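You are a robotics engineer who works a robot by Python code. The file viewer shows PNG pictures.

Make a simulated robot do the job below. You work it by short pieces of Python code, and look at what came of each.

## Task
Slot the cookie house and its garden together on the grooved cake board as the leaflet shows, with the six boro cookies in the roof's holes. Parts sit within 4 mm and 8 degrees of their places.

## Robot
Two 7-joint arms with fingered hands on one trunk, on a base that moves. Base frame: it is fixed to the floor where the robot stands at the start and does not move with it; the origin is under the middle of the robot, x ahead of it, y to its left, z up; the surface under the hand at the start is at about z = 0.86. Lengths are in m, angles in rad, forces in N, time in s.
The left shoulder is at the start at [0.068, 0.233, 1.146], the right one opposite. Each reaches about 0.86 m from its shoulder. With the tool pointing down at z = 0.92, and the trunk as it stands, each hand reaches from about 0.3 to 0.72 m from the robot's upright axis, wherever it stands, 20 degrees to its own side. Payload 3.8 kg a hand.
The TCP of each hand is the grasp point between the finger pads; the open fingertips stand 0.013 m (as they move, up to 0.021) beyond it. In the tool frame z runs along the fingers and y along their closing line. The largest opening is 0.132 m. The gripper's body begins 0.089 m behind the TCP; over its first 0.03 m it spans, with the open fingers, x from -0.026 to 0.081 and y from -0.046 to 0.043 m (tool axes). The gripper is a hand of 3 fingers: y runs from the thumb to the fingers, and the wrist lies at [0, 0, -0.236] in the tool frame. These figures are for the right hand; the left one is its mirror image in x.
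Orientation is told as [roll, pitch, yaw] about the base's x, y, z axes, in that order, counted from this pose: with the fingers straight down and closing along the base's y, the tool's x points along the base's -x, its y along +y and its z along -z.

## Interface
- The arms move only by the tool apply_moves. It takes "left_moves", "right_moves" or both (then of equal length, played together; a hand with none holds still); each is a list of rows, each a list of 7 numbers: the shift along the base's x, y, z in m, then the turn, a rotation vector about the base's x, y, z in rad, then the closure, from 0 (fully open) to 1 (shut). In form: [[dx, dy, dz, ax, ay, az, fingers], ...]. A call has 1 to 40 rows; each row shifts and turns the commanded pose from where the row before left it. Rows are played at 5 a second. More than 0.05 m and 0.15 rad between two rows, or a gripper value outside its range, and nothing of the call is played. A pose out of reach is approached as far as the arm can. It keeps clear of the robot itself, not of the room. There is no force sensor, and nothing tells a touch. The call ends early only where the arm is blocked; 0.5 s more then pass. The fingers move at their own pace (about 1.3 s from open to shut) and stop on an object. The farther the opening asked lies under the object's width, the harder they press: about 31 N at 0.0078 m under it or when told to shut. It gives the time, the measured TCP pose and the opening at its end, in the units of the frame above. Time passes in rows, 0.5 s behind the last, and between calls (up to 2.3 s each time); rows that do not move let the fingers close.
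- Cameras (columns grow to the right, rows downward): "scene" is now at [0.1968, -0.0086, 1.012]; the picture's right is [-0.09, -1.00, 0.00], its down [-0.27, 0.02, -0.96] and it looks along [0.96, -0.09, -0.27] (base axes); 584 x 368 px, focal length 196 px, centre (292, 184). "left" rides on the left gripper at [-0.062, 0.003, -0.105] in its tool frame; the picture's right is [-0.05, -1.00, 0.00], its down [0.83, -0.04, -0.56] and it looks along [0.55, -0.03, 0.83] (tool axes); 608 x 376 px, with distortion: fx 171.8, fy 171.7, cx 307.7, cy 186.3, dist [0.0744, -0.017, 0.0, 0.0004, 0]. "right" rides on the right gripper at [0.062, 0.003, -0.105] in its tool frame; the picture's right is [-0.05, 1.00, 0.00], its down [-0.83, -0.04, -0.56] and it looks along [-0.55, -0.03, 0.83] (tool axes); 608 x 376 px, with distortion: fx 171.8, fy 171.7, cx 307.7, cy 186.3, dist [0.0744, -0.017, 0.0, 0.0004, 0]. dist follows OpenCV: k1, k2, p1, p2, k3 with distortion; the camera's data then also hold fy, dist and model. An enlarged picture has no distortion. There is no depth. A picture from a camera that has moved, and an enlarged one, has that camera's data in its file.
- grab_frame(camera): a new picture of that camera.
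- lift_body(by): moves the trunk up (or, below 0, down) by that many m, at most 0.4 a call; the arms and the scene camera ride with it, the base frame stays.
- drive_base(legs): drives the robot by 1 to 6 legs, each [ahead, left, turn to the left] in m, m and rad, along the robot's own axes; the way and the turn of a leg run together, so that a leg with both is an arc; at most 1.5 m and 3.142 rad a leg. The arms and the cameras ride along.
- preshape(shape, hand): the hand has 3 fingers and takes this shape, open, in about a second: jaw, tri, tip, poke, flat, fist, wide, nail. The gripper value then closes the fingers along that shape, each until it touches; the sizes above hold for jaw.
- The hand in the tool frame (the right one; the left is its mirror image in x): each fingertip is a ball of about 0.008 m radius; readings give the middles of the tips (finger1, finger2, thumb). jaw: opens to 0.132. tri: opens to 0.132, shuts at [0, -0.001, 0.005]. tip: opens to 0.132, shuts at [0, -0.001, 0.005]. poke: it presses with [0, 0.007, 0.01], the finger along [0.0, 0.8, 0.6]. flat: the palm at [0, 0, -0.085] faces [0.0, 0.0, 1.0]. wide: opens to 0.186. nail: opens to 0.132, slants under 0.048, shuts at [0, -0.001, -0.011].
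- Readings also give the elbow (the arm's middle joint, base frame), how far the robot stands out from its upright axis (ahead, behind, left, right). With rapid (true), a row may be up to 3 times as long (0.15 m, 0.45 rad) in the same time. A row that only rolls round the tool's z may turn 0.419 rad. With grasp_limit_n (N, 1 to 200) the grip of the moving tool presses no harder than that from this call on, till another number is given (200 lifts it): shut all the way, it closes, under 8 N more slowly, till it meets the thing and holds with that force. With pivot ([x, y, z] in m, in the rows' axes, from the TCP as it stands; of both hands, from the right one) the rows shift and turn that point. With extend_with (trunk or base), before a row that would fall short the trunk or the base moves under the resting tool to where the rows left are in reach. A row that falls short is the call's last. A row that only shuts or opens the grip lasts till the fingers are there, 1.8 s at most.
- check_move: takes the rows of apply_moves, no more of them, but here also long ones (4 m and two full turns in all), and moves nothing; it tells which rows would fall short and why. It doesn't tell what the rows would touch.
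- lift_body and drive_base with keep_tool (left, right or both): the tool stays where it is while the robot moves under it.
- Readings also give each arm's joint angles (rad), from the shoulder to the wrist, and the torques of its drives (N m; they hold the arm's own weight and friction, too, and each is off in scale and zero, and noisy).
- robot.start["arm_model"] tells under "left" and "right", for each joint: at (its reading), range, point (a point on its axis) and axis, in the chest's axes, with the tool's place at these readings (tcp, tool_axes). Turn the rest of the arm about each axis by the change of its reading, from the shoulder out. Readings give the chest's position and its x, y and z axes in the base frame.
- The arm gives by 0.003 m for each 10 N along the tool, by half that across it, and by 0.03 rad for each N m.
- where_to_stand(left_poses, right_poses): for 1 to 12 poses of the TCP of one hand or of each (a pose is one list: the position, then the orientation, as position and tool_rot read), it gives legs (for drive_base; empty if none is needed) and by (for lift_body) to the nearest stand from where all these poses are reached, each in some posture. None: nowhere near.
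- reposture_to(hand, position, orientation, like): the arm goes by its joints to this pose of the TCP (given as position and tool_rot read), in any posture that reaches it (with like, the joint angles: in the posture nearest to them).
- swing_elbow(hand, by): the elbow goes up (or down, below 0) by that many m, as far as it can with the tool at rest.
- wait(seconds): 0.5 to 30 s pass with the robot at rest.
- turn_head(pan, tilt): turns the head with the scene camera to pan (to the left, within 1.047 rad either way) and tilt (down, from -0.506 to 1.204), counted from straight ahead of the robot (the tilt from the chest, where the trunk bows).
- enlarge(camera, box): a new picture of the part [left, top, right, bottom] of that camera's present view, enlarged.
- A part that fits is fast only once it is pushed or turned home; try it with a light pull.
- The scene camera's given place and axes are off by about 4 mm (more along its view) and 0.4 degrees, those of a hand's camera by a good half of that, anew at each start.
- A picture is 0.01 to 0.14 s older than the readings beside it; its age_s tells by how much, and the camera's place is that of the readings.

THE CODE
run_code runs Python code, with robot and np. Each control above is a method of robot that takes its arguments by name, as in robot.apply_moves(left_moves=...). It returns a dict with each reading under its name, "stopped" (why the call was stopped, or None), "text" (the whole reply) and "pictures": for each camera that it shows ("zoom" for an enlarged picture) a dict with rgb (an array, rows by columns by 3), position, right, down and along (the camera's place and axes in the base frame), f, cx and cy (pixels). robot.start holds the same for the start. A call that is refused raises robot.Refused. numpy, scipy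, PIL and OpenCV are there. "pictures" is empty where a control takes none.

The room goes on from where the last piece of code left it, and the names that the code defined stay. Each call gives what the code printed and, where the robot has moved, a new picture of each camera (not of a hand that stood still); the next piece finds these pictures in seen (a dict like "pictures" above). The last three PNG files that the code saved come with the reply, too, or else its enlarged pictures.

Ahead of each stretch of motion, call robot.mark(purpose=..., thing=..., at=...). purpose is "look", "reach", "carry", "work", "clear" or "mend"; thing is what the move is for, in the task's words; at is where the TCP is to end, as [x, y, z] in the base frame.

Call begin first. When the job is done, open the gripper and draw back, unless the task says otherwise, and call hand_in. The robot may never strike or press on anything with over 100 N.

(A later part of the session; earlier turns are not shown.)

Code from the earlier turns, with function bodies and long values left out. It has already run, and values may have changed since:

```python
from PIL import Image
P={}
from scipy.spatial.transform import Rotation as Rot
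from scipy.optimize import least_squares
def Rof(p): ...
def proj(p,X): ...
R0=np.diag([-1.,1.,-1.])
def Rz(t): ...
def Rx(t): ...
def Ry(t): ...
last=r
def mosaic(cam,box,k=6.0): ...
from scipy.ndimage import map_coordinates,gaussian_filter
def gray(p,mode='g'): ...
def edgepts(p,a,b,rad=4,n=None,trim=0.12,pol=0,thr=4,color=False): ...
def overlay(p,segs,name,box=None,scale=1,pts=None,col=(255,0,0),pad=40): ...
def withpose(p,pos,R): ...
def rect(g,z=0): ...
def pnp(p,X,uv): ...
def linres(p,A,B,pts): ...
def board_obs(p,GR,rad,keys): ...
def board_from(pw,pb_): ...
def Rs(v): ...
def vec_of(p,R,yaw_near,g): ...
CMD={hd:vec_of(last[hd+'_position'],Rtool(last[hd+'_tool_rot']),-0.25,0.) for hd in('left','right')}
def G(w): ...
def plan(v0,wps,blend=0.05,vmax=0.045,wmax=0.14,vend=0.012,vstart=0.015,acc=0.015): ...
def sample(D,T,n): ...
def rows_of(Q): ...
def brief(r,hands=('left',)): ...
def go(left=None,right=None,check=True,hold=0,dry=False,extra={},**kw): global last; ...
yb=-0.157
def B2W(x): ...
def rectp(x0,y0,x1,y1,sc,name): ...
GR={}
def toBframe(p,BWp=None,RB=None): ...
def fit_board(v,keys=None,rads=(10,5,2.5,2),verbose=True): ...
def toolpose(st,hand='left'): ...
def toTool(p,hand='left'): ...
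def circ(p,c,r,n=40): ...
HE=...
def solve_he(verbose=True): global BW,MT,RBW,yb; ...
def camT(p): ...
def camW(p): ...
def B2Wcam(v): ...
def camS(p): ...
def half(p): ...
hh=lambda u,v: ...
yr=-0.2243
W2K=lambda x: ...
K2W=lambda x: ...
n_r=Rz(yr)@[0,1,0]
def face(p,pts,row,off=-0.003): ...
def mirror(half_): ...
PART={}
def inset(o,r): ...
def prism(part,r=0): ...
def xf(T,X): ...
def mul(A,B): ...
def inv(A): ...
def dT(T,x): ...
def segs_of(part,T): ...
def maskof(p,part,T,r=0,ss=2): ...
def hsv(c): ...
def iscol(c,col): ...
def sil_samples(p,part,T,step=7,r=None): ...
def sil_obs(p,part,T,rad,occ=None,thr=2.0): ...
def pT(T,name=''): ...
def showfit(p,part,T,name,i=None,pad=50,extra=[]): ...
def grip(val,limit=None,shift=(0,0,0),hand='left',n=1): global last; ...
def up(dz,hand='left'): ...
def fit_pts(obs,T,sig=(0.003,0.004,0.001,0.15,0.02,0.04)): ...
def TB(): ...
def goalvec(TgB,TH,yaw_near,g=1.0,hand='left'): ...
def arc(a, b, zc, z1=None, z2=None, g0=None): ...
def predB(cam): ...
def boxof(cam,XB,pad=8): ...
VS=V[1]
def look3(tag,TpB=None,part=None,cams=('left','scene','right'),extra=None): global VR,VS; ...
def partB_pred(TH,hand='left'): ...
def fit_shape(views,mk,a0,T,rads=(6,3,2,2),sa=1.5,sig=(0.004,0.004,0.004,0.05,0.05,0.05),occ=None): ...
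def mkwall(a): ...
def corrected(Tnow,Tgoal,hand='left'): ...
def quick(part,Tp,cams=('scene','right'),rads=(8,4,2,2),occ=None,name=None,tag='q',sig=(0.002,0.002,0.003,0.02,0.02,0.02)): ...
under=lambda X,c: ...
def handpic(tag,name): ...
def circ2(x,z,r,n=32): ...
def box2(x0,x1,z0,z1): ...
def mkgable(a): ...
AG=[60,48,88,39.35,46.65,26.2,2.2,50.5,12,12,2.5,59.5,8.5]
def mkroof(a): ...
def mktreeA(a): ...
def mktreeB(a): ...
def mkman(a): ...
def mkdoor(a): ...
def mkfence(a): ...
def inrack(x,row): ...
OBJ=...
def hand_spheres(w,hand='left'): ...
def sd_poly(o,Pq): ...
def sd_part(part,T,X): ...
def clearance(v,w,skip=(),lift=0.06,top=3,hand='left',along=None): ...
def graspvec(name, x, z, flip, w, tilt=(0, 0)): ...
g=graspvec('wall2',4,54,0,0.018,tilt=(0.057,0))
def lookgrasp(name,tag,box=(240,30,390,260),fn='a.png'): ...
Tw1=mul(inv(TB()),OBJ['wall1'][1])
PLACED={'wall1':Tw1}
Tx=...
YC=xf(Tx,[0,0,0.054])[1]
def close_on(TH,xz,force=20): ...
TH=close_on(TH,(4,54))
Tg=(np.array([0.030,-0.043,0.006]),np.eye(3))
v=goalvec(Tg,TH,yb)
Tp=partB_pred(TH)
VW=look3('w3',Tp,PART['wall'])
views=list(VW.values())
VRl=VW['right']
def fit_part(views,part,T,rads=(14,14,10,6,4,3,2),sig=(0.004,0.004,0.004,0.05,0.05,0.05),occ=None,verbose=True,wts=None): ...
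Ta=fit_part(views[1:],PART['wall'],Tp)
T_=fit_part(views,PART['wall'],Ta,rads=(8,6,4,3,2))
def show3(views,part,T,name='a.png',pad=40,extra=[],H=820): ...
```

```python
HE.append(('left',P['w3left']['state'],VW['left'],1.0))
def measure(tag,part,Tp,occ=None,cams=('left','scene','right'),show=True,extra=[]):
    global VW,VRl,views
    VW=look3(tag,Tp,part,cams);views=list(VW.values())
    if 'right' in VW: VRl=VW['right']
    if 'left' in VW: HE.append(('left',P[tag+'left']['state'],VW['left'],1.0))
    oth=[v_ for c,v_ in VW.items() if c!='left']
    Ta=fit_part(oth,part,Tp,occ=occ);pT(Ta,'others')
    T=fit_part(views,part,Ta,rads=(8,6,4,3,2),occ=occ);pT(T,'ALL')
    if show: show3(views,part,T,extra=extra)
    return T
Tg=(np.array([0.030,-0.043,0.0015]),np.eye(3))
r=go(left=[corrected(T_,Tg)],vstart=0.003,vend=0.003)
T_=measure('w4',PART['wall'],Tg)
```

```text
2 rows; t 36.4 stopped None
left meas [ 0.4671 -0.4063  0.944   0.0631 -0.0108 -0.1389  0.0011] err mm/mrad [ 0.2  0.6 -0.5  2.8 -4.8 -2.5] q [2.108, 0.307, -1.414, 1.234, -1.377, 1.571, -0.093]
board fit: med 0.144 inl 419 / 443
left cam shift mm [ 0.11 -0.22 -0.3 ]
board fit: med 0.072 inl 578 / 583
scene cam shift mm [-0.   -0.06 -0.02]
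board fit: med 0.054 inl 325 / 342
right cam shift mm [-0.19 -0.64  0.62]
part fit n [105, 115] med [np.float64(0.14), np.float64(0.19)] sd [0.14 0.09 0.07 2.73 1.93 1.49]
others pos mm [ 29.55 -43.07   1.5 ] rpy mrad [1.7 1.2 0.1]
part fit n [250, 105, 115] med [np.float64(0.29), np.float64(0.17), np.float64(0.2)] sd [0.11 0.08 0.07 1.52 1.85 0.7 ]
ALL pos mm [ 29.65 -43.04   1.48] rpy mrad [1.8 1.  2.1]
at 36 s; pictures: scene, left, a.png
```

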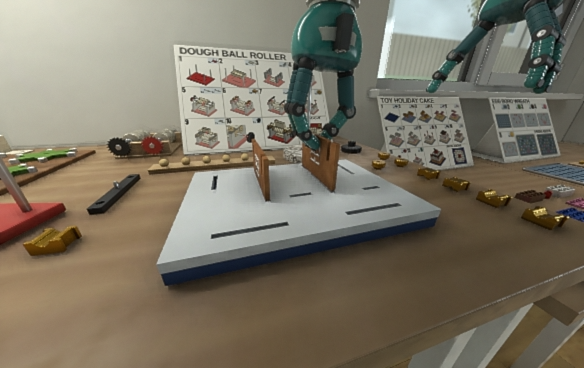

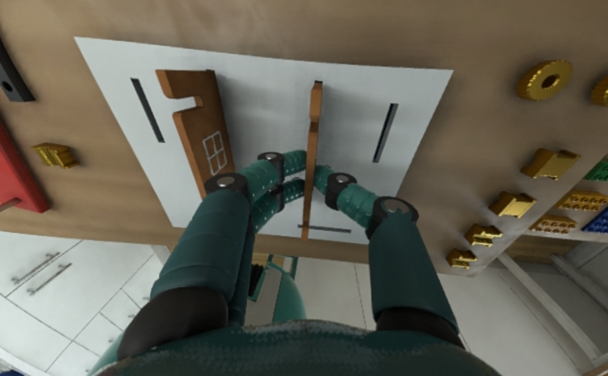

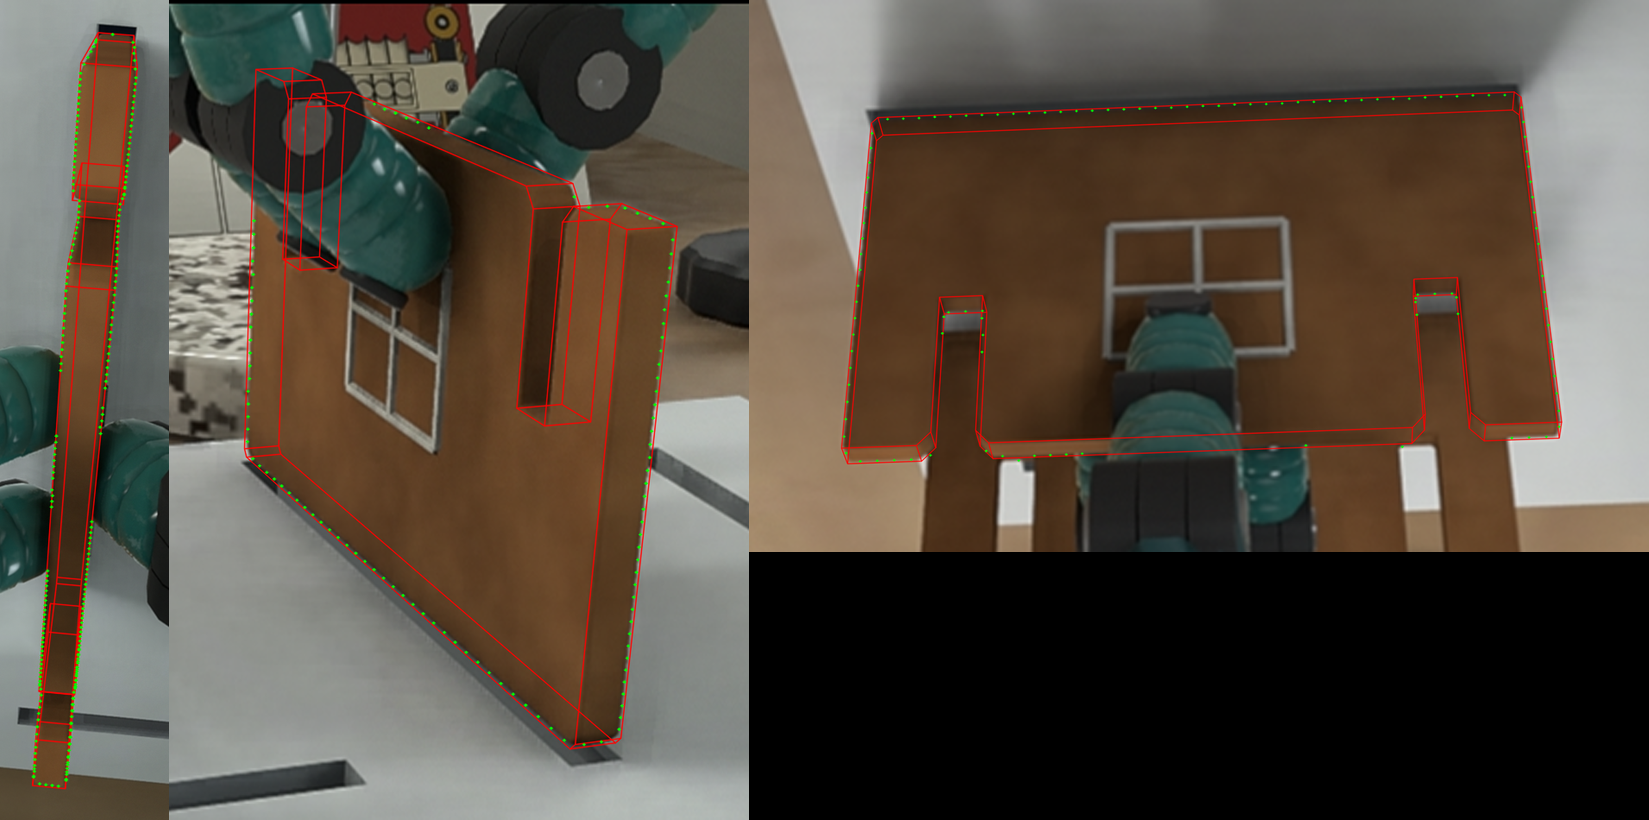

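```python
def shifted(Tnow,goal_pos):
    v=CMD['left'].copy();v[:3]+=RBW@(np.array(goal_pos)-Tnow[0]);return v
r=go(left=[shifted(T_,[0.030,-0.043,-0.002]),shifted(T_,[0.030,-0.043,-0.0107])],vstart=0.002,vend=0.002,vmax=0.004,acc=0.001,blend=0.001)
Tg=(np.array([0.030,-0.043,-0.010]),np.eye(3))
T_=quick(PART['wall'],Tg,occ=under,name='ab')
if T_[0][2]<-0.0094:
    robot.mark(purpose='clear',thing='second side wall',at=[float(x) for x in up(0.05)[:3]])
    r=grip(G(0.018))
    T_=quick(PART['wall'],T_,occ=under);PLACED['wall2']=T_;OBJ['wall2']=('wall',mul(TB(),T_))
for nm in('gable1','gable2'):
  for fl in(0,1):
    for z in(78,76,74): 
        g=graspvec(nm,0,z,fl,0.016,tilt=(0.057*(1-2*fl),0));print(nm,fl,z,clearance(g,0.016,skip=[nm]))
```

```text
5 rows; t 37.7 stopped None
left meas [ 0.4675 -0.4047  0.9311  0.0631 -0.0108 -0.1389  0.0012] err mm/mrad [ 0.3  2.2 -1.2  2.8 -4.8 -2.5] q [2.091, 0.305, -1.424, 1.241, -1.391, 1.553, -0.089]
part fit n [60, 86] med [np.float64(0.11), np.float64(0.19)] sd [0.14 0.17 0.12 4.17 2.47 1.64]
now pos mm [ 29.71 -42.67 -10.01] rpy mrad [-6.  -0.7 -2.7]
t 38.8 stopped None
left meas [ 0.4671 -0.4062  0.9318  0.0631 -0.0108 -0.1389  0.0174] err mm/mrad [-0.1  0.7 -0.5  2.8 -4.8 -2.5] q [2.091, 0.305, -1.424, 1.241, -1.391, 1.553, -0.087]
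[[-0.012, 0.0173, 0.0064], [0.0116, 0.0161, 0.0052], [0.0003, -0.0177, 0.0035]]
part fit n [64, 84] med [np.float64(0.12), np.float64(0.18)] sd [0.13 0.19 0.09 4.27 2.25 2.02]
now pos mm [ 29.68 -42.71  -9.96] rpy mrad [-0.7 -0.1 -2.2]
gable1 0 78 [(13.8, 'gable2'), (35.2, 'roof1'), (36.1, 'treeB1')]
gable1 0 76 [(12.4, 'gable2'), (34.6, 'roof1'), (35.4, 'treeB1')]
gable1 0 74 [(11.1, 'gable2'), (33.9, 'roof1'), (34.7, 'treeB1')]
gable1 1 78 [(19.4, 'gable2'), (26.1, 'treeB1'), (31.8, 'roof1')]
gable1 1 76 [(18.5, 'gable2'), (25.2, 'treeB1'), (30.6, 'roof1')]
gable1 1 74 [(17.7, 'gable2'), (24.4, 'treeB1'), (29.3, 'roof1')]
gable2 0 78 [(-0.4, 'roof1'), (19.4, 'gable1'), (35.2, 'roof2')]
gable2 0 76 [(-1.8, 'roof1'), (18.5, 'gable1'), (34.6, 'roof2')]
gable2 0 74 [(-2.9, 'roof1'), (17.7, 'gable1'), (33.9, 'roof2')]
gable2 1 78 [(3.2, 'roof1'), (13.8, 'gable1'), (31.8, 'roof2')]
gable2 1 76 [(2.1, 'roof1'), (12.4, 'gable1'), (30.6, 'roof2')]
gable2 1 74 [(1.2, 'roof1'), (11.1, 'gable1'), (29.3, 'roof2')]
at 39 s; pictures: scene, left, a.png, b.png
```

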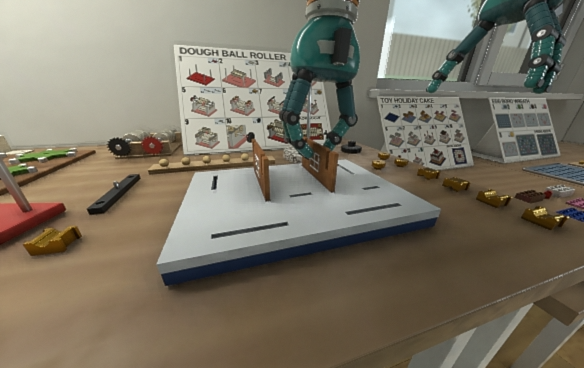

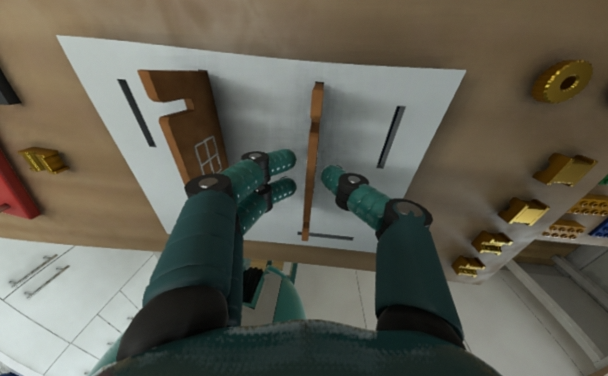

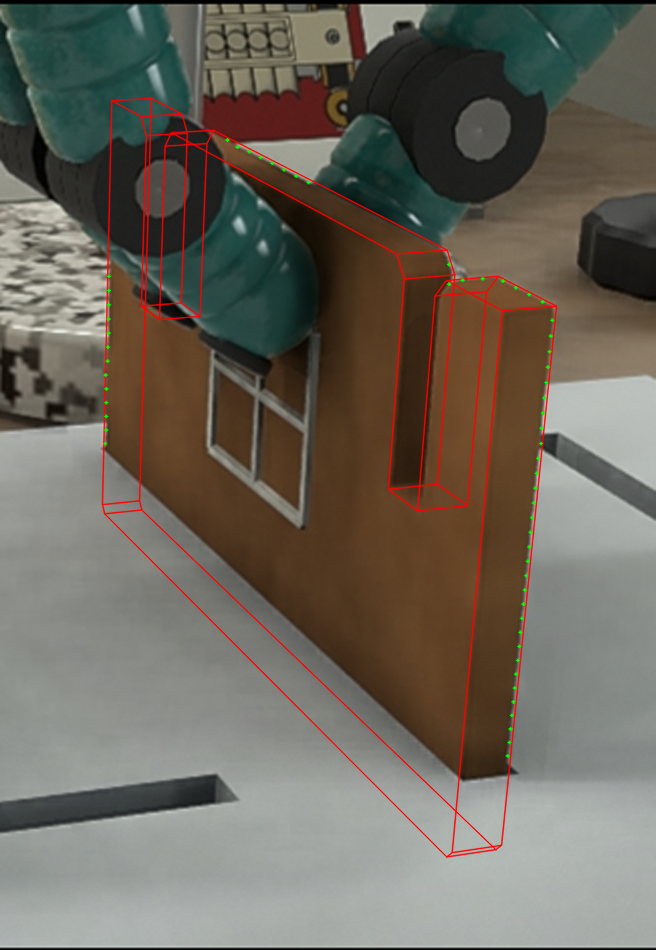

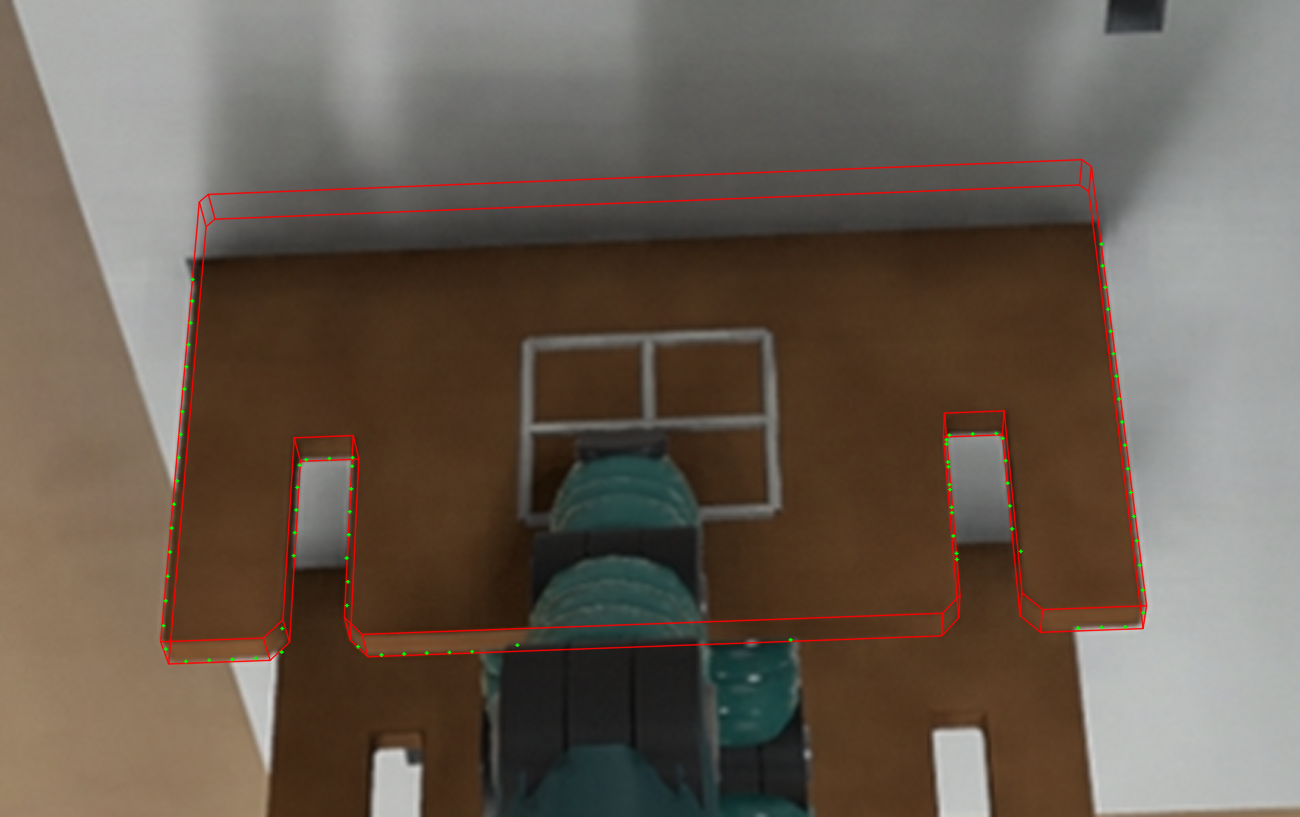

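```python
def graspvec(name,x,z,flip,w,tilt=None,pitch=0,dy=0):
    k,T=OBJ[name];tl=0.057*(1-2*(flip%2)) if tilt is None else tilt
    R=T[1]@Ry(pitch)@Rx(tl)@Rz(np.pi*flip)@R0;p=xf(T,[x/1000,dy,z/1000])-R@[0,YC,0.0045]
    return vec_of(p,R,yr+np.pi*flip,G(w))
for nm in list(OBJ):
    if nm not in PLACED: OBJ[nm]=(OBJ[nm][0],(OBJ[nm][1][0]+0.0003*n_r-np.array([0,0,0.0003]),OBJ[nm][1][1]))
g=graspvec('gable1',0,73.5,0,0.018);print(g,clearance(g,0.018,skip=['gable1']))
robot.mark(purpose='reach',thing='back gable',at=[float(x) for x in g[:3]])
r=go(left=arc(CMD['left'],g,1.035,1.0,1.03),vend=0.006,blend=0.04)
TH=lookgrasp('gable1','g3');print('plate at tip level',xf(TH,[0.0,0,0.0735])*1000)
```

```text
[ 0.4879  0.3394  0.945   0.0556 -0.0127 -0.2243  0.8636] [(10.1, 'gable2'), (32.7, 'roof1'), (34.1, 'treeB1')]
23 rows; t 43.8 stopped None
left meas [ 0.487   0.3401  0.9447  0.0522 -0.0184 -0.2298  0.0175] err mm/mrad [-0.9  0.7 -0.3 -3.4 -5.7 -5.5] q [1.712, 2.243, -1.628, 1.791, -1.319, 1.335, -1.656]
part fit n [337] med [np.float64(0.29)] sd [ 0.12  0.03  0.26  0.63 13.16  0.61]
pred pos mm [-0.53 -3.9  77.61] rpy mrad [3086.6   -6.3 3136.2]
seen pos mm [ 0.23 -3.1  80.04] rpy mrad [3087.3   28.4 3137.6]
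plate at tip level [2.3322 0.8834 6.6731]
at 44 s; pictures: scene, left, a.png
```

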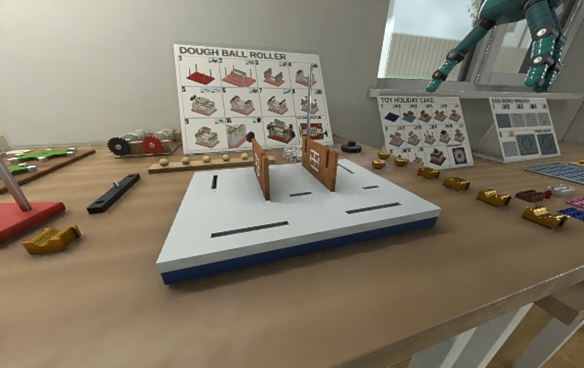

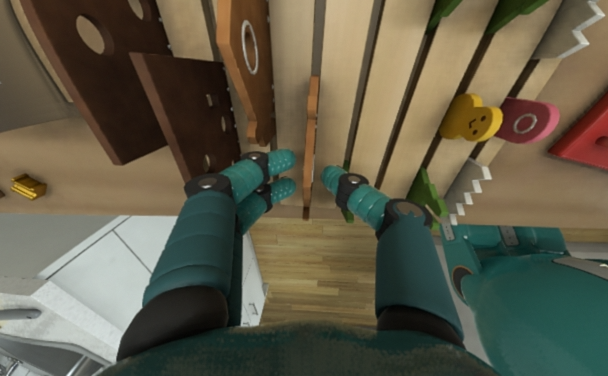

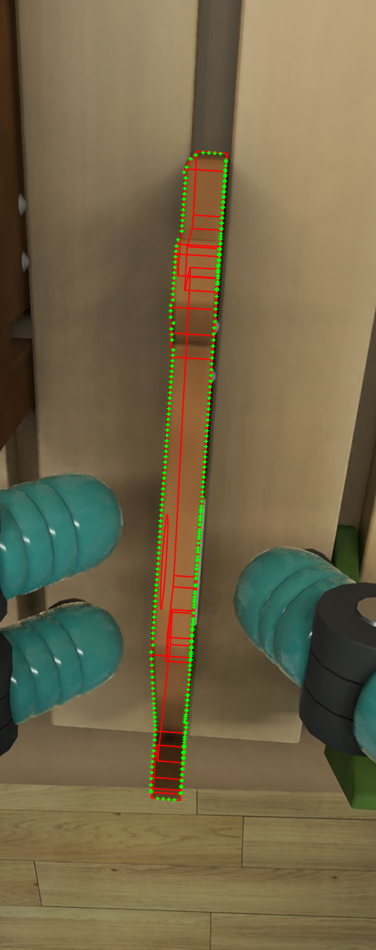

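```python
TH=mul(inv(toolpose(last)),OBJ['gable1'][1]);TH=(TH[0]+[0.0008,0.0007,-0.0010],TH[1])
r=grip(1.0,20,shift=(0,0,-0.0013));del OBJ['gable1']
Tg=(np.array([0.070,0.0,0.059]),Rz(np.pi/2))
v=goalvec(Tg,TH,yb+np.pi/2);print(v)
robot.mark(purpose='carry',thing='back gable',at=[float(x) for x in v[:3]-[0,0,0.059]])
r=go(left=arc(CMD['left'],v,1.095,1.085,1.075),vstart=0.004,vend=0.005,blend=0.04)
Tp=partB_pred(TH);pT(Tp)
T_=measure('g4',PART['gable'],Tp)
```

```text
t 44.7 stopped None
left meas [ 0.487   0.3398  0.9442  0.0522 -0.0184 -0.2298  0.    ] err mm/mrad [-0.9  0.4  0.5 -3.4 -5.7 -5.5] q [1.71, 2.243, -1.628, 1.791, -1.319, 1.332, -1.655]
[[-0.0122, 0.0085, 0.0071], [0.0121, 0.0095, 0.0059], [-0.0006, -0.0102, 0.0052]]
[ 0.512  -0.3702  1.02    0.0149  0.0535  1.4092  1.    ]
23 rows; t 49.7 stopped None
left meas [ 0.5124 -0.3687  1.0181  0.0145  0.0564  1.4051  0.0013] err mm/mrad [ 0.4  1.5 -1.9 -0.4  2.9 -4.1] q [2.161, 0.457, -1.347, 1.173, -1.269, 1.667, 1.286]
 pos mm [69.97  1.45 57.15] rpy mrad [   2.8    1.1 1566.8]
board fit: med 0.16 inl 389 / 435
left cam shift mm [1.11 0.41 0.76]
board fit: med 0.064 inl 579 / 586
scene cam shift mm [0.2  0.07 0.73]
board fit: med 0.062 inl 339 / 343
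right cam shift mm [-0.09 -0.63  0.29]
part fit n [262, 53] med [np.float64(0.37), np.float64(0.12)] sd [0.06 0.17 0.07 4.58 1.72 1.83]
others pos mm [72.42  2.01 58.29] rpy mrad [  -7.3    4.5 1546.4]
part fit n [239, 252, 53] med [np.float64(0.59), np.float64(0.31), np.float64(0.84)] sd [0.06 0.09 0.07 1.62 1.6  1.15]
ALL pos mm [72.89  1.98 58.24] rpy mrad [ -13.8    4.5 1548.2]
at 50 s; pictures: scene, left, a.png
```

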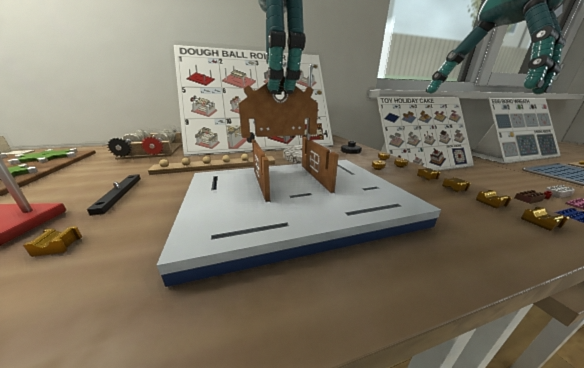

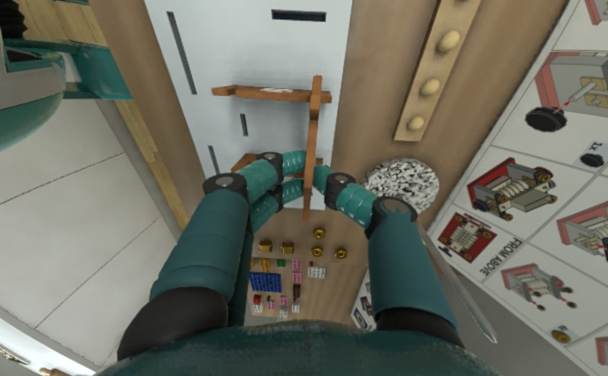

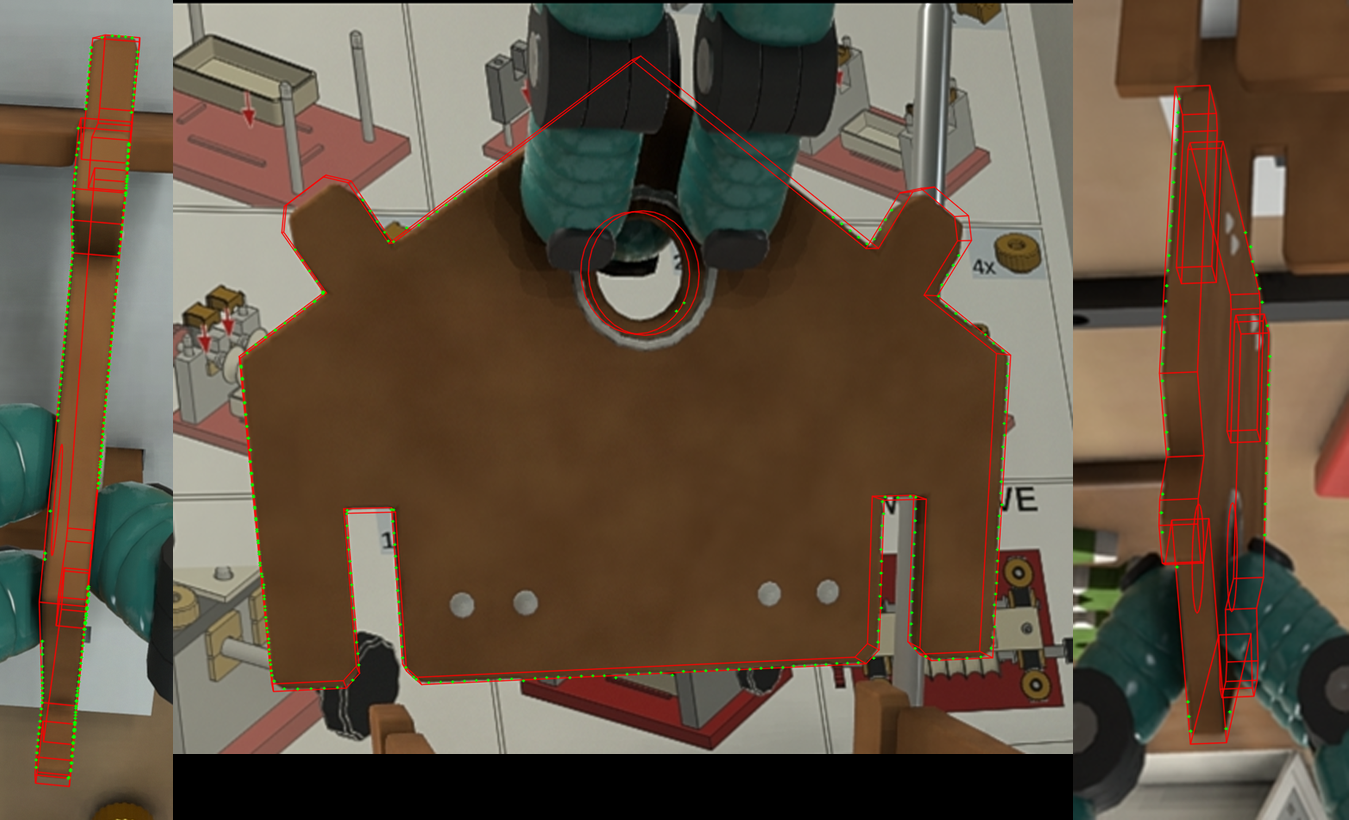

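```python
def board_obs(p,GR,rad,keys):
    ob=[];Gc=gray(p,'c')
    for k in keys:
        Rr=rect(GR[k]);c=proj(p,[Rr[:4].mean(0)])[0]
        if ((Rr-p['position'])@Rof(p)[2]).min()<0.01: continue
        for e in range(4):
            a,b=proj(p,Rr[e:e+2]);d=(b-a);nr=np.array([-d[1],d[0]])/np.linalg.norm(d);sg=np.sign(nr@((a+b)/2-c));pol=sg*(-1 if k=='board' else 1)
            L=np.linalg.norm(d)
            pts=edgepts(p,a,b,rad=rad,pol=pol,trim=0.2 if L<40 else 0.03,thr=5,n=int(np.clip(L/7,4,110)))
            if len(pts):
                smp=lambda q:np.stack([map_coordinates(Gc[...,j],[q[:,1],q[:,0]],order=1,mode='nearest') for j in range(3)],1)
                br=smp(pts+nr*pol*4);dk=smp(pts-nr*pol*3);ok=iscol(br,'white')&~iscol(dk,'green')&(dk.max(1)>8)
                hs=hsv(dk);ok&=~((hs[:,0]>70)&(hs[:,0]<100)&(hs[:,1]>90))
                if k!='board': ok&=~iscol(dk,'brown')&~iscol(dk,'pink')&~iscol(dk,'yellow')
                if ok.any(): ob.append((k,e,pts[ok]))
    return ob
def freekeys(): return [k for k in GR if k not in USED]
USED={'wallL','wallR'}
_fb=fit_board
def fit_board(v,keys=None,rads=(10,5,2.5,2),verbose=True): return _fb(v,keys or freekeys(),rads,verbose)
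for c in VW:
    v_=fit_board(VW[c],rads=(4,2.5,2));print(c,(v_['position']-VW[c]['position'])*1000);VW[c]=v_
views=list(VW.values());VS=withpose(VS,VW['scene']['position'],Rof(VW['scene']))
AG2,T2=fit_shape(views,mkgable,AG,T_,rads=(12,8,6,3,2));pT(T2)
PART['gable']=mkgable(AG2);show3(views,PART['gable'],T2)
for i in range(3):
    pT(fit_part([views[i]],PART['gable'],T2,rads=(4,3,2)),str(i))
overlay(views[0],[rect(GR[k]) for k in GR]+segs_of(PART['wall'],PLACED['wall1'])+segs_of(PART['wall'],PLACED['wall2']),'b.png',scale=None)
```

```text
board fit: med 0.142 inl 489 / 535
left [ 0.1022 -0.0868 -0.057 ]
board fit: med 0.049 inl 747 / 752
scene [ 0.0176  0.0327 -0.0055]
board fit: med 0.056 inl 336 / 337
right [0.0523 0.032  0.0074]
shape n [228, 306, 55] med 0.32 
 a [59.98 48.1  86.91 39.37 46.76 26.57  2.07 49.95 11.79 10.94  2.45 60.15  7.11] 
 sd [0.04 0.12 0.16 0.06 0.09 0.17 0.25 0.11 0.15 0.11 0.24 0.16 0.11]
 pos mm [72.96  1.97 58.23] rpy mrad [ -14.3    5.  1547.8]
part fit n [227] med [np.float64(0.33)] sd [0.13 0.05 0.22 0.92 7.55 0.69]
0 pos mm [72.98  2.   58.4 ] rpy mrad [ -14.5    5.9 1547.9]
part fit n [311] med [np.float64(0.23)] sd [ 0.06  0.45  0.05 10.11  1.31  5.88]
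1 pos mm [72.76  1.98 58.25] rpy mrad [  -3.4    4.4 1546.1]
part fit n [56] med [np.float64(0.07)] sd [ 4.62  0.54  1.18  3.47 22.12  2.55]
2 pos mm [72.38  2.37 58.23] rpy mrad [  -5.4    1.4 1546.5]
at 50 s; pictures: a.png, b.png
```

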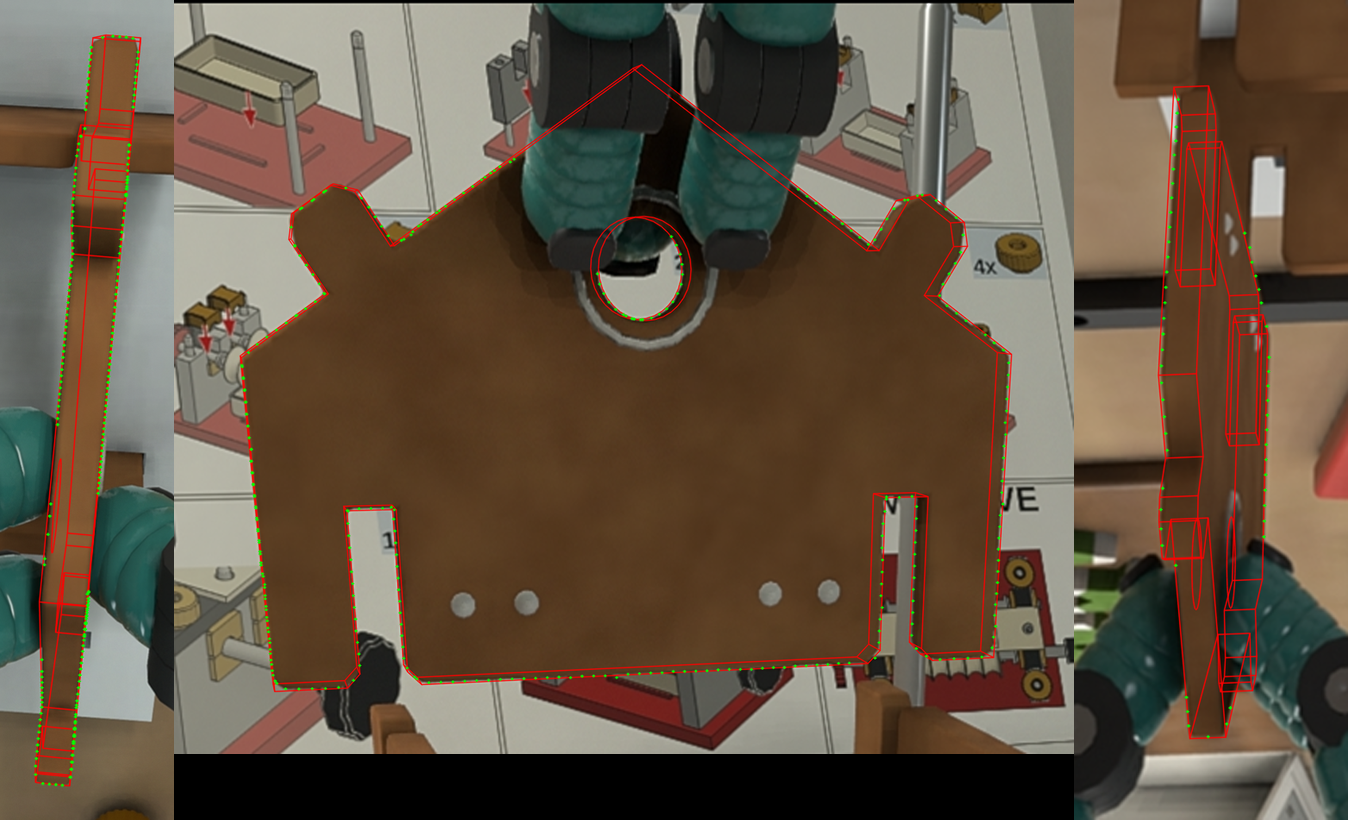

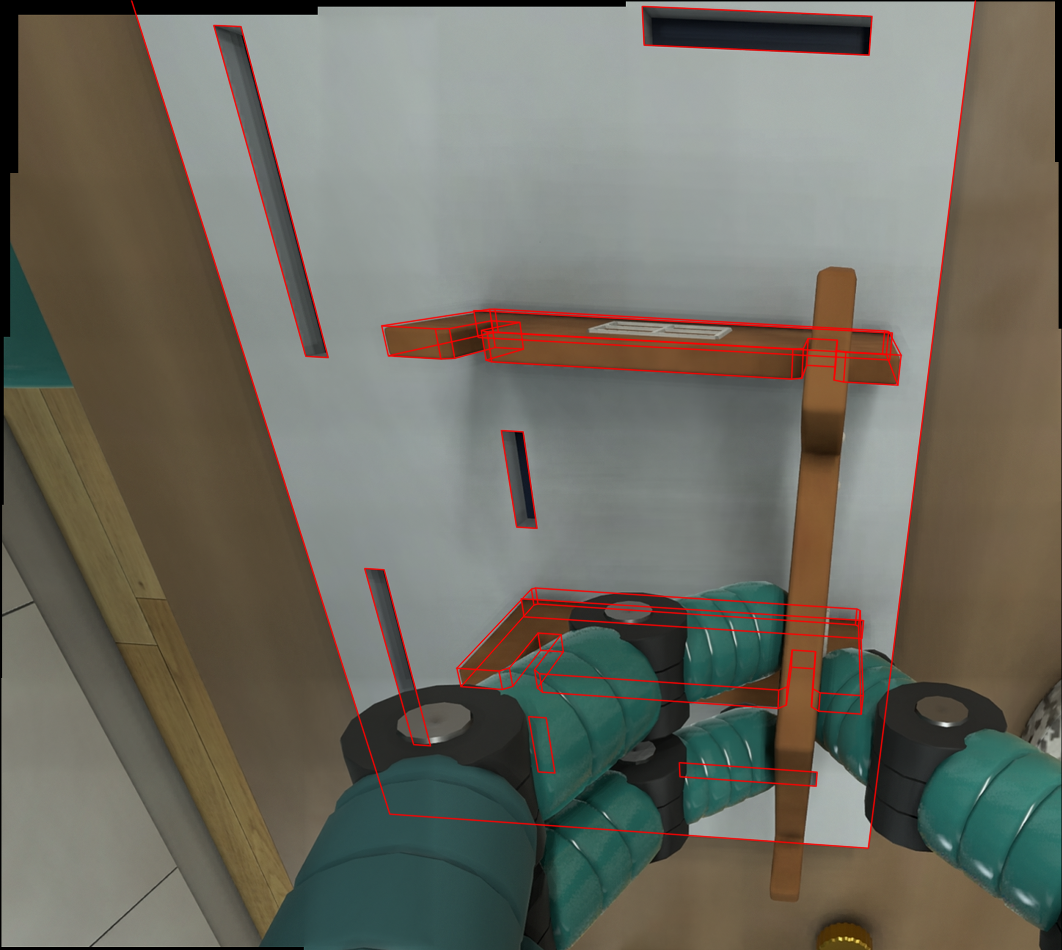

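```python
T_=fit_part(views[1:],PART['gable'],T2,rads=(6,4,3,2));pT(T_)
RG=Rz(np.pi/2-0.003)
g1=corrected(T_,(np.array([0.0699,0.0002,0.054]),RG));g2=corrected(T_,(np.array([0.0699,0.0002,0.031]),RG))
r=go(left=[g1,g2],vstart=0.002,vend=0.004,vmax=0.008,acc=0.002,blend=0.002)
Tg=(np.array([0.0699,0.0002,0.031]),RG)
def occ_by(names,cam_pos=None):
    return None
T_=measure('g5',PART['gable'],Tg)
```

```text
part fit n [314, 55] med [np.float64(0.3), np.float64(0.14)] sd [0.06 0.15 0.05 3.47 1.24 1.77]
 pos mm [72.41  2.05 58.27] rpy mrad [  -5.9    4.5 1546.7]
6 rows; t 51.4 stopped None
left meas [ 0.5081 -0.3724  0.992   0.0172  0.0632  1.4273  0.0016] err mm/mrad [-1.6 -0.3 -0.7 -1.9  4.3 -3.1] q [2.122, 0.447, -1.367, 1.197, -1.286, 1.627, 1.325]
board fit: med 0.144 inl 456 / 487
left cam shift mm [1.79 1.97 0.49]
board fit: med 0.049 inl 748 / 752
scene cam shift mm [-0.05 -0.08  0.03]
board fit: med 0.041 inl 323 / 323
right cam shift mm [-0.16 -0.54  0.26]
part fit n [219, 43] med [np.float64(0.36), np.float64(0.4)] sd [0.1  0.36 0.08 5.06 1.69 5.44]
others pos mm [69.3  -0.84 31.97] rpy mrad [  -2.7    5.3 1572.8]
part fit n [253, 215, 43] med [np.float64(0.28), np.float64(0.38), np.float64(0.35)] sd [0.1  0.07 0.06 1.22 1.79 0.84]
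ALL pos mm [69.2  -0.79 32.  ] rpy mrad [  -4.1    5.  1576.2]
at 51 s; pictures: scene, left, a.png
```

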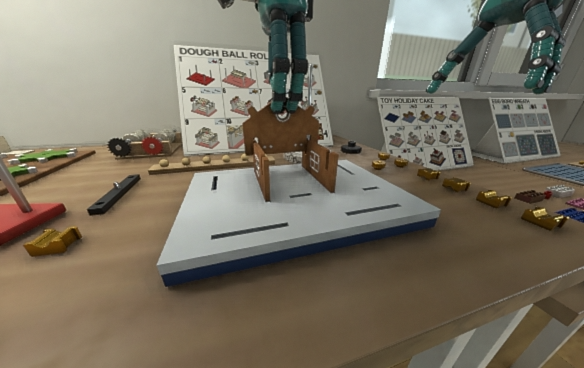

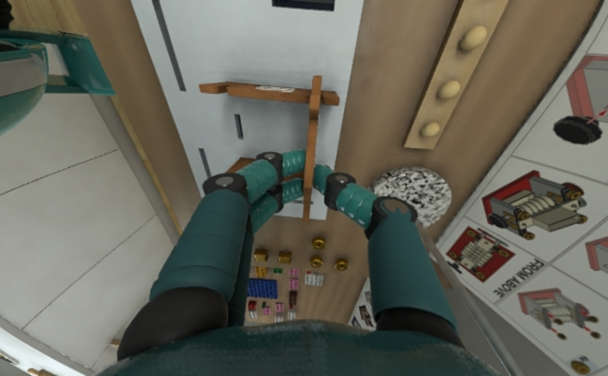

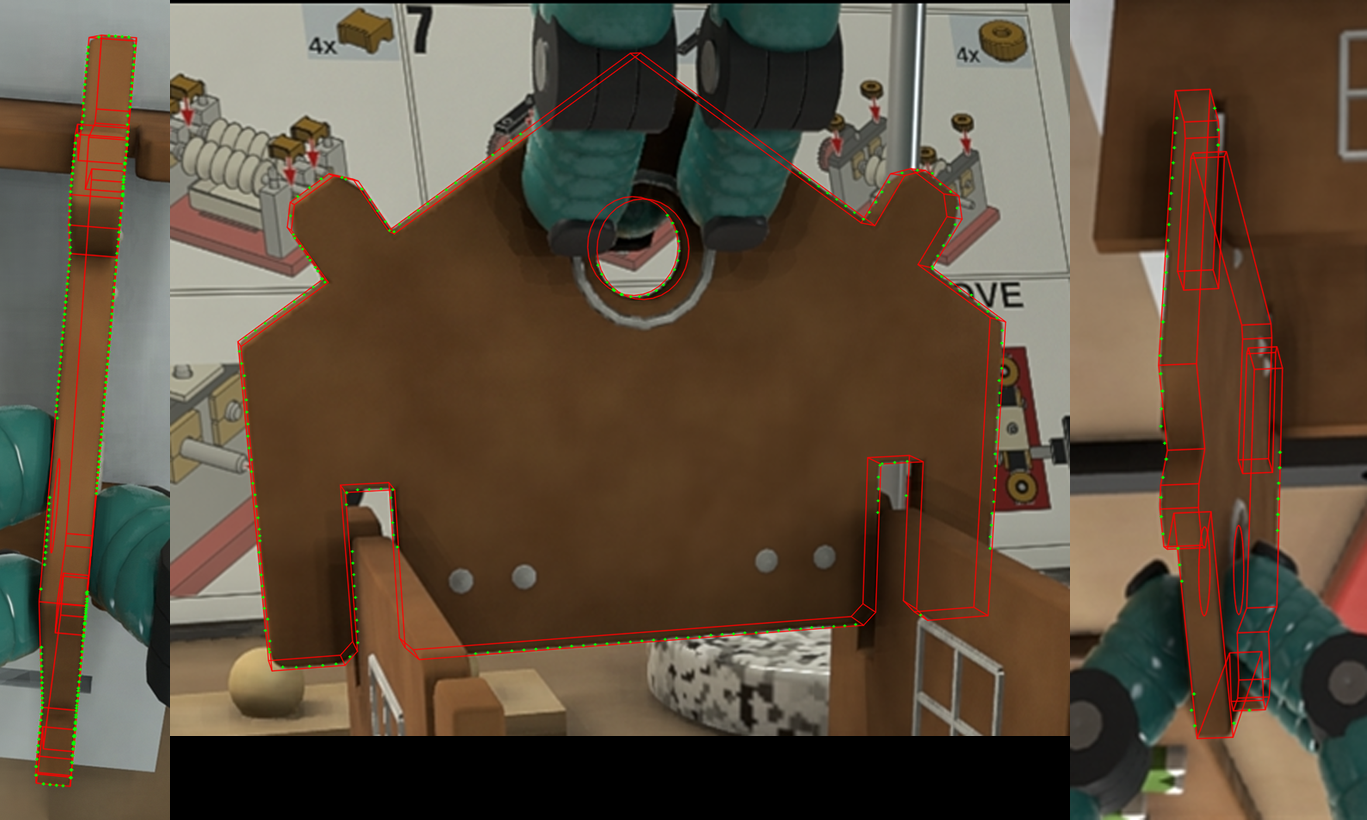

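```python
g1=corrected(T_,(np.array([0.0699,0.0002,0.028]),RG));g2=corrected(T_,(np.array([0.0699,0.0002,0.018]),RG));g3=corrected(T_,(np.array([0.0699,0.0002,0.004]),RG))
r=go(left=[g1,g2,g3],vstart=0.002,vend=0.003,vmax=0.005,acc=0.001,blend=0.001)
Tg=(np.array([0.0699,0.0002,0.004]),RG)
T_=measure('g6',PART['gable'],Tg)
```

```text
8 rows; t 53.3 stopped None
left meas [ 0.5105 -0.3696  0.9623  0.0274  0.0606  1.4206  0.0016] err mm/mrad [-0.2  2.  -2.4  2.2 -1.4 -1.6] q [2.084, 0.436, -1.391, 1.211, -1.319, 1.588, 1.321]
board fit: med 0.159 inl 452 / 528
left cam shift mm [ 1.29 -0.18  0.87]
board fit: med 0.056 inl 716 / 721
scene cam shift mm [-0.    0.07 -0.06]
board fit: med 0.052 inl 319 / 319
right cam shift mm [-0.06 -0.53  0.3 ]
part fit n [186, 38] med [np.float64(0.37), np.float64(0.21)] sd [0.12 0.35 0.1  4.58 2.01 5.13]
others pos mm [70.81  0.4   2.71] rpy mrad [  -3.7   -1.  1560.2]
part fit n [237, 177, 36] med [np.float64(0.39), np.float64(0.28), np.float64(0.79)] sd [0.1  0.08 0.06 1.39 1.76 1.04]
ALL pos mm [70.92  0.45  2.71] rpy mrad [  -7.7   -2.  1566.4]
at 53 s; pictures: scene, left, a.png
```

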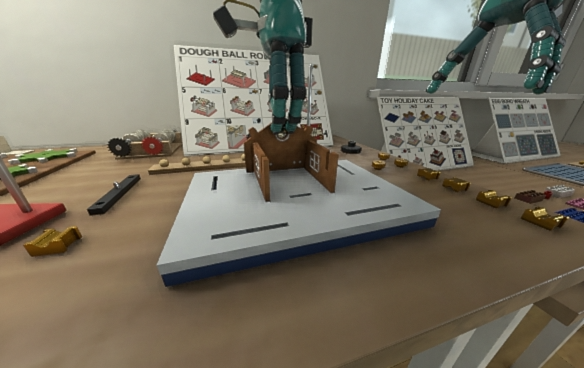

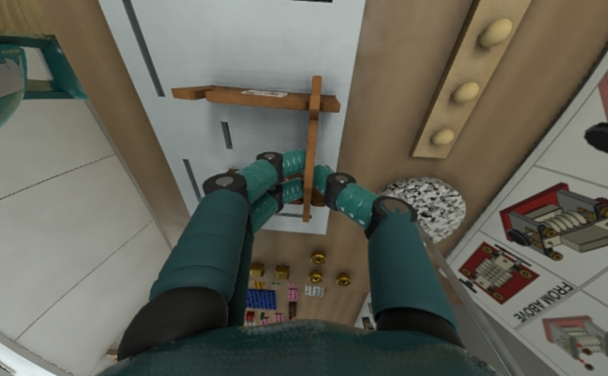

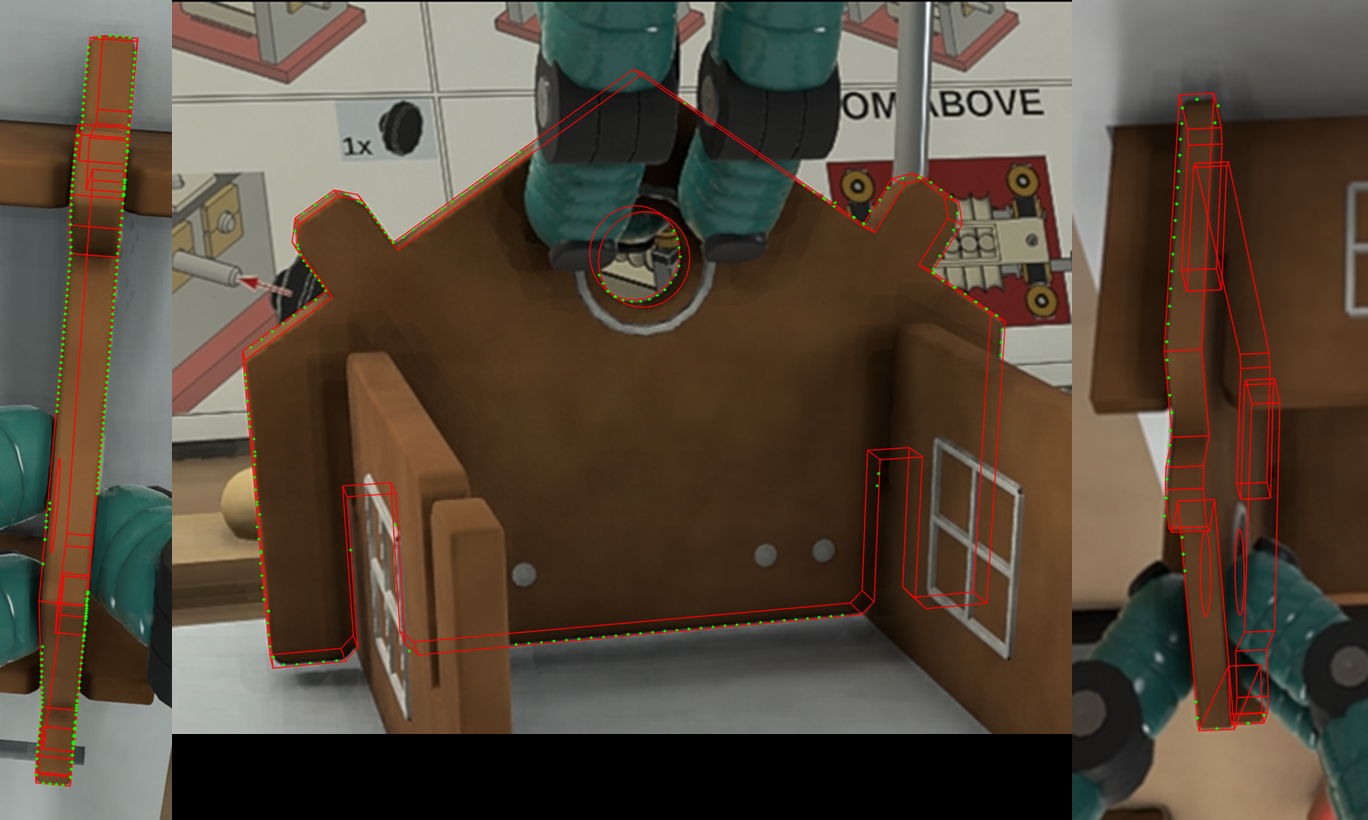

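```python
r=go(left=[shifted(T_,[0.0704,0.0003,-0.0006])],vstart=0.002,vend=0.002,vmax=0.003)
Tg=(np.array([0.0704,0.0003,0.0]),RG)
T_=quick(PART['gable'],Tg)
if T_[0][2]<0.0006:
    robot.mark(purpose='clear',thing='back gable',at=[float(x) for x in up(0.04)[:3]])
    r=grip(G(0.014))
    T_=quick(PART['gable'],T_);PLACED['gable1']=T_;OBJ['gable1']=('gable',mul(TB(),T_))
for pit in(0,0.1,0.2):
  for x in(0,2):
    for tl in(None,0):
        g=graspvec('gable2',x,72.5,1,0.014,tilt=tl,pitch=pit);print(pit,x,tl,clearance(g,0.014,skip=['gable2']))
```

```text
2 rows; t 54.2 stopped None
left meas [ 0.5105 -0.3699  0.9606  0.024   0.0581  1.4205  0.0011] err mm/mrad [ 0.3  1.8 -0.8 -1.2 -4.  -1.7] q [2.079, 0.436, -1.393, 1.218, -1.321, 1.583, 1.325]
part fit n [156, 35] med [np.float64(0.38), np.float64(0.18)] sd [0.13 0.47 0.11 5.41 2.31 6.65]
now pos mm [70.02  0.29 -0.07] rpy mrad [  -4.5    1.7 1562.3]
t 55.3 stopped None
left meas [ 0.5104 -0.3701  0.9607  0.024   0.0581  1.4205  0.0133] err mm/mrad [ 0.2  1.6 -0.7 -1.2 -4.  -1.7] q [2.079, 0.436, -1.393, 1.218, -1.321, 1.583, 1.325]
[[-0.0114, 0.015, 0.0064], [0.0114, 0.0142, 0.0047], [0.0001, -0.0155, 0.0037]]
part fit n [155, 46] med [np.float64(0.43), np.float64(0.11)] sd [0.12 0.34 0.09 4.75 2.18 3.77]
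now pos mm [70.01  0.28 -0.07] rpy mrad [  -2.2    1.4 1563.7]
0 0 None [(0.9, 'roof1'), (29.0, 'roof2'), (80.2, 'treeB2')]
0 0 0 [(2.7, 'roof1'), (32.4, 'roof2'), (78.0, 'treeB2')]
0 2 None [(2.0, 'roof1'), (29.0, 'roof2'), (79.6, 'treeB2')]
0 2 0 [(3.7, 'roof1'), (32.4, 'roof2'), (77.4, 'treeB2')]
0.1 0 None [(2.0, 'roof1'), (28.9, 'roof2'), (78.9, 'treeB2')]
0.1 0 0 [(3.8, 'roof1'), (32.3, 'roof2'), (76.4, 'treeB2')]
0.1 2 None [(3.4, 'roof1'), (28.9, 'roof2'), (78.4, 'treeB2')]
0.1 2 0 [(5.0, 'roof1'), (32.3, 'roof2'), (75.9, 'treeB2')]
0.2 0 None [(3.3, 'roof1'), (28.5, 'roof2'), (77.4, 'treeB2')]
0.2 0 0 [(4.9, 'roof1'), (31.9, 'roof2'), (74.8, 'treeB2')]
0.2 2 None [(4.8, 'roof1'), (28.5, 'roof2'), (76.9, 'treeB2')]
0.2 2 0 [(6.2, 'roof1'), (31.9, 'roof2'), (74.3, 'treeB2')]
at 55 s; pictures: scene, left, 458_zoom.png, 459_zoom.png, 460_zoom.png
```

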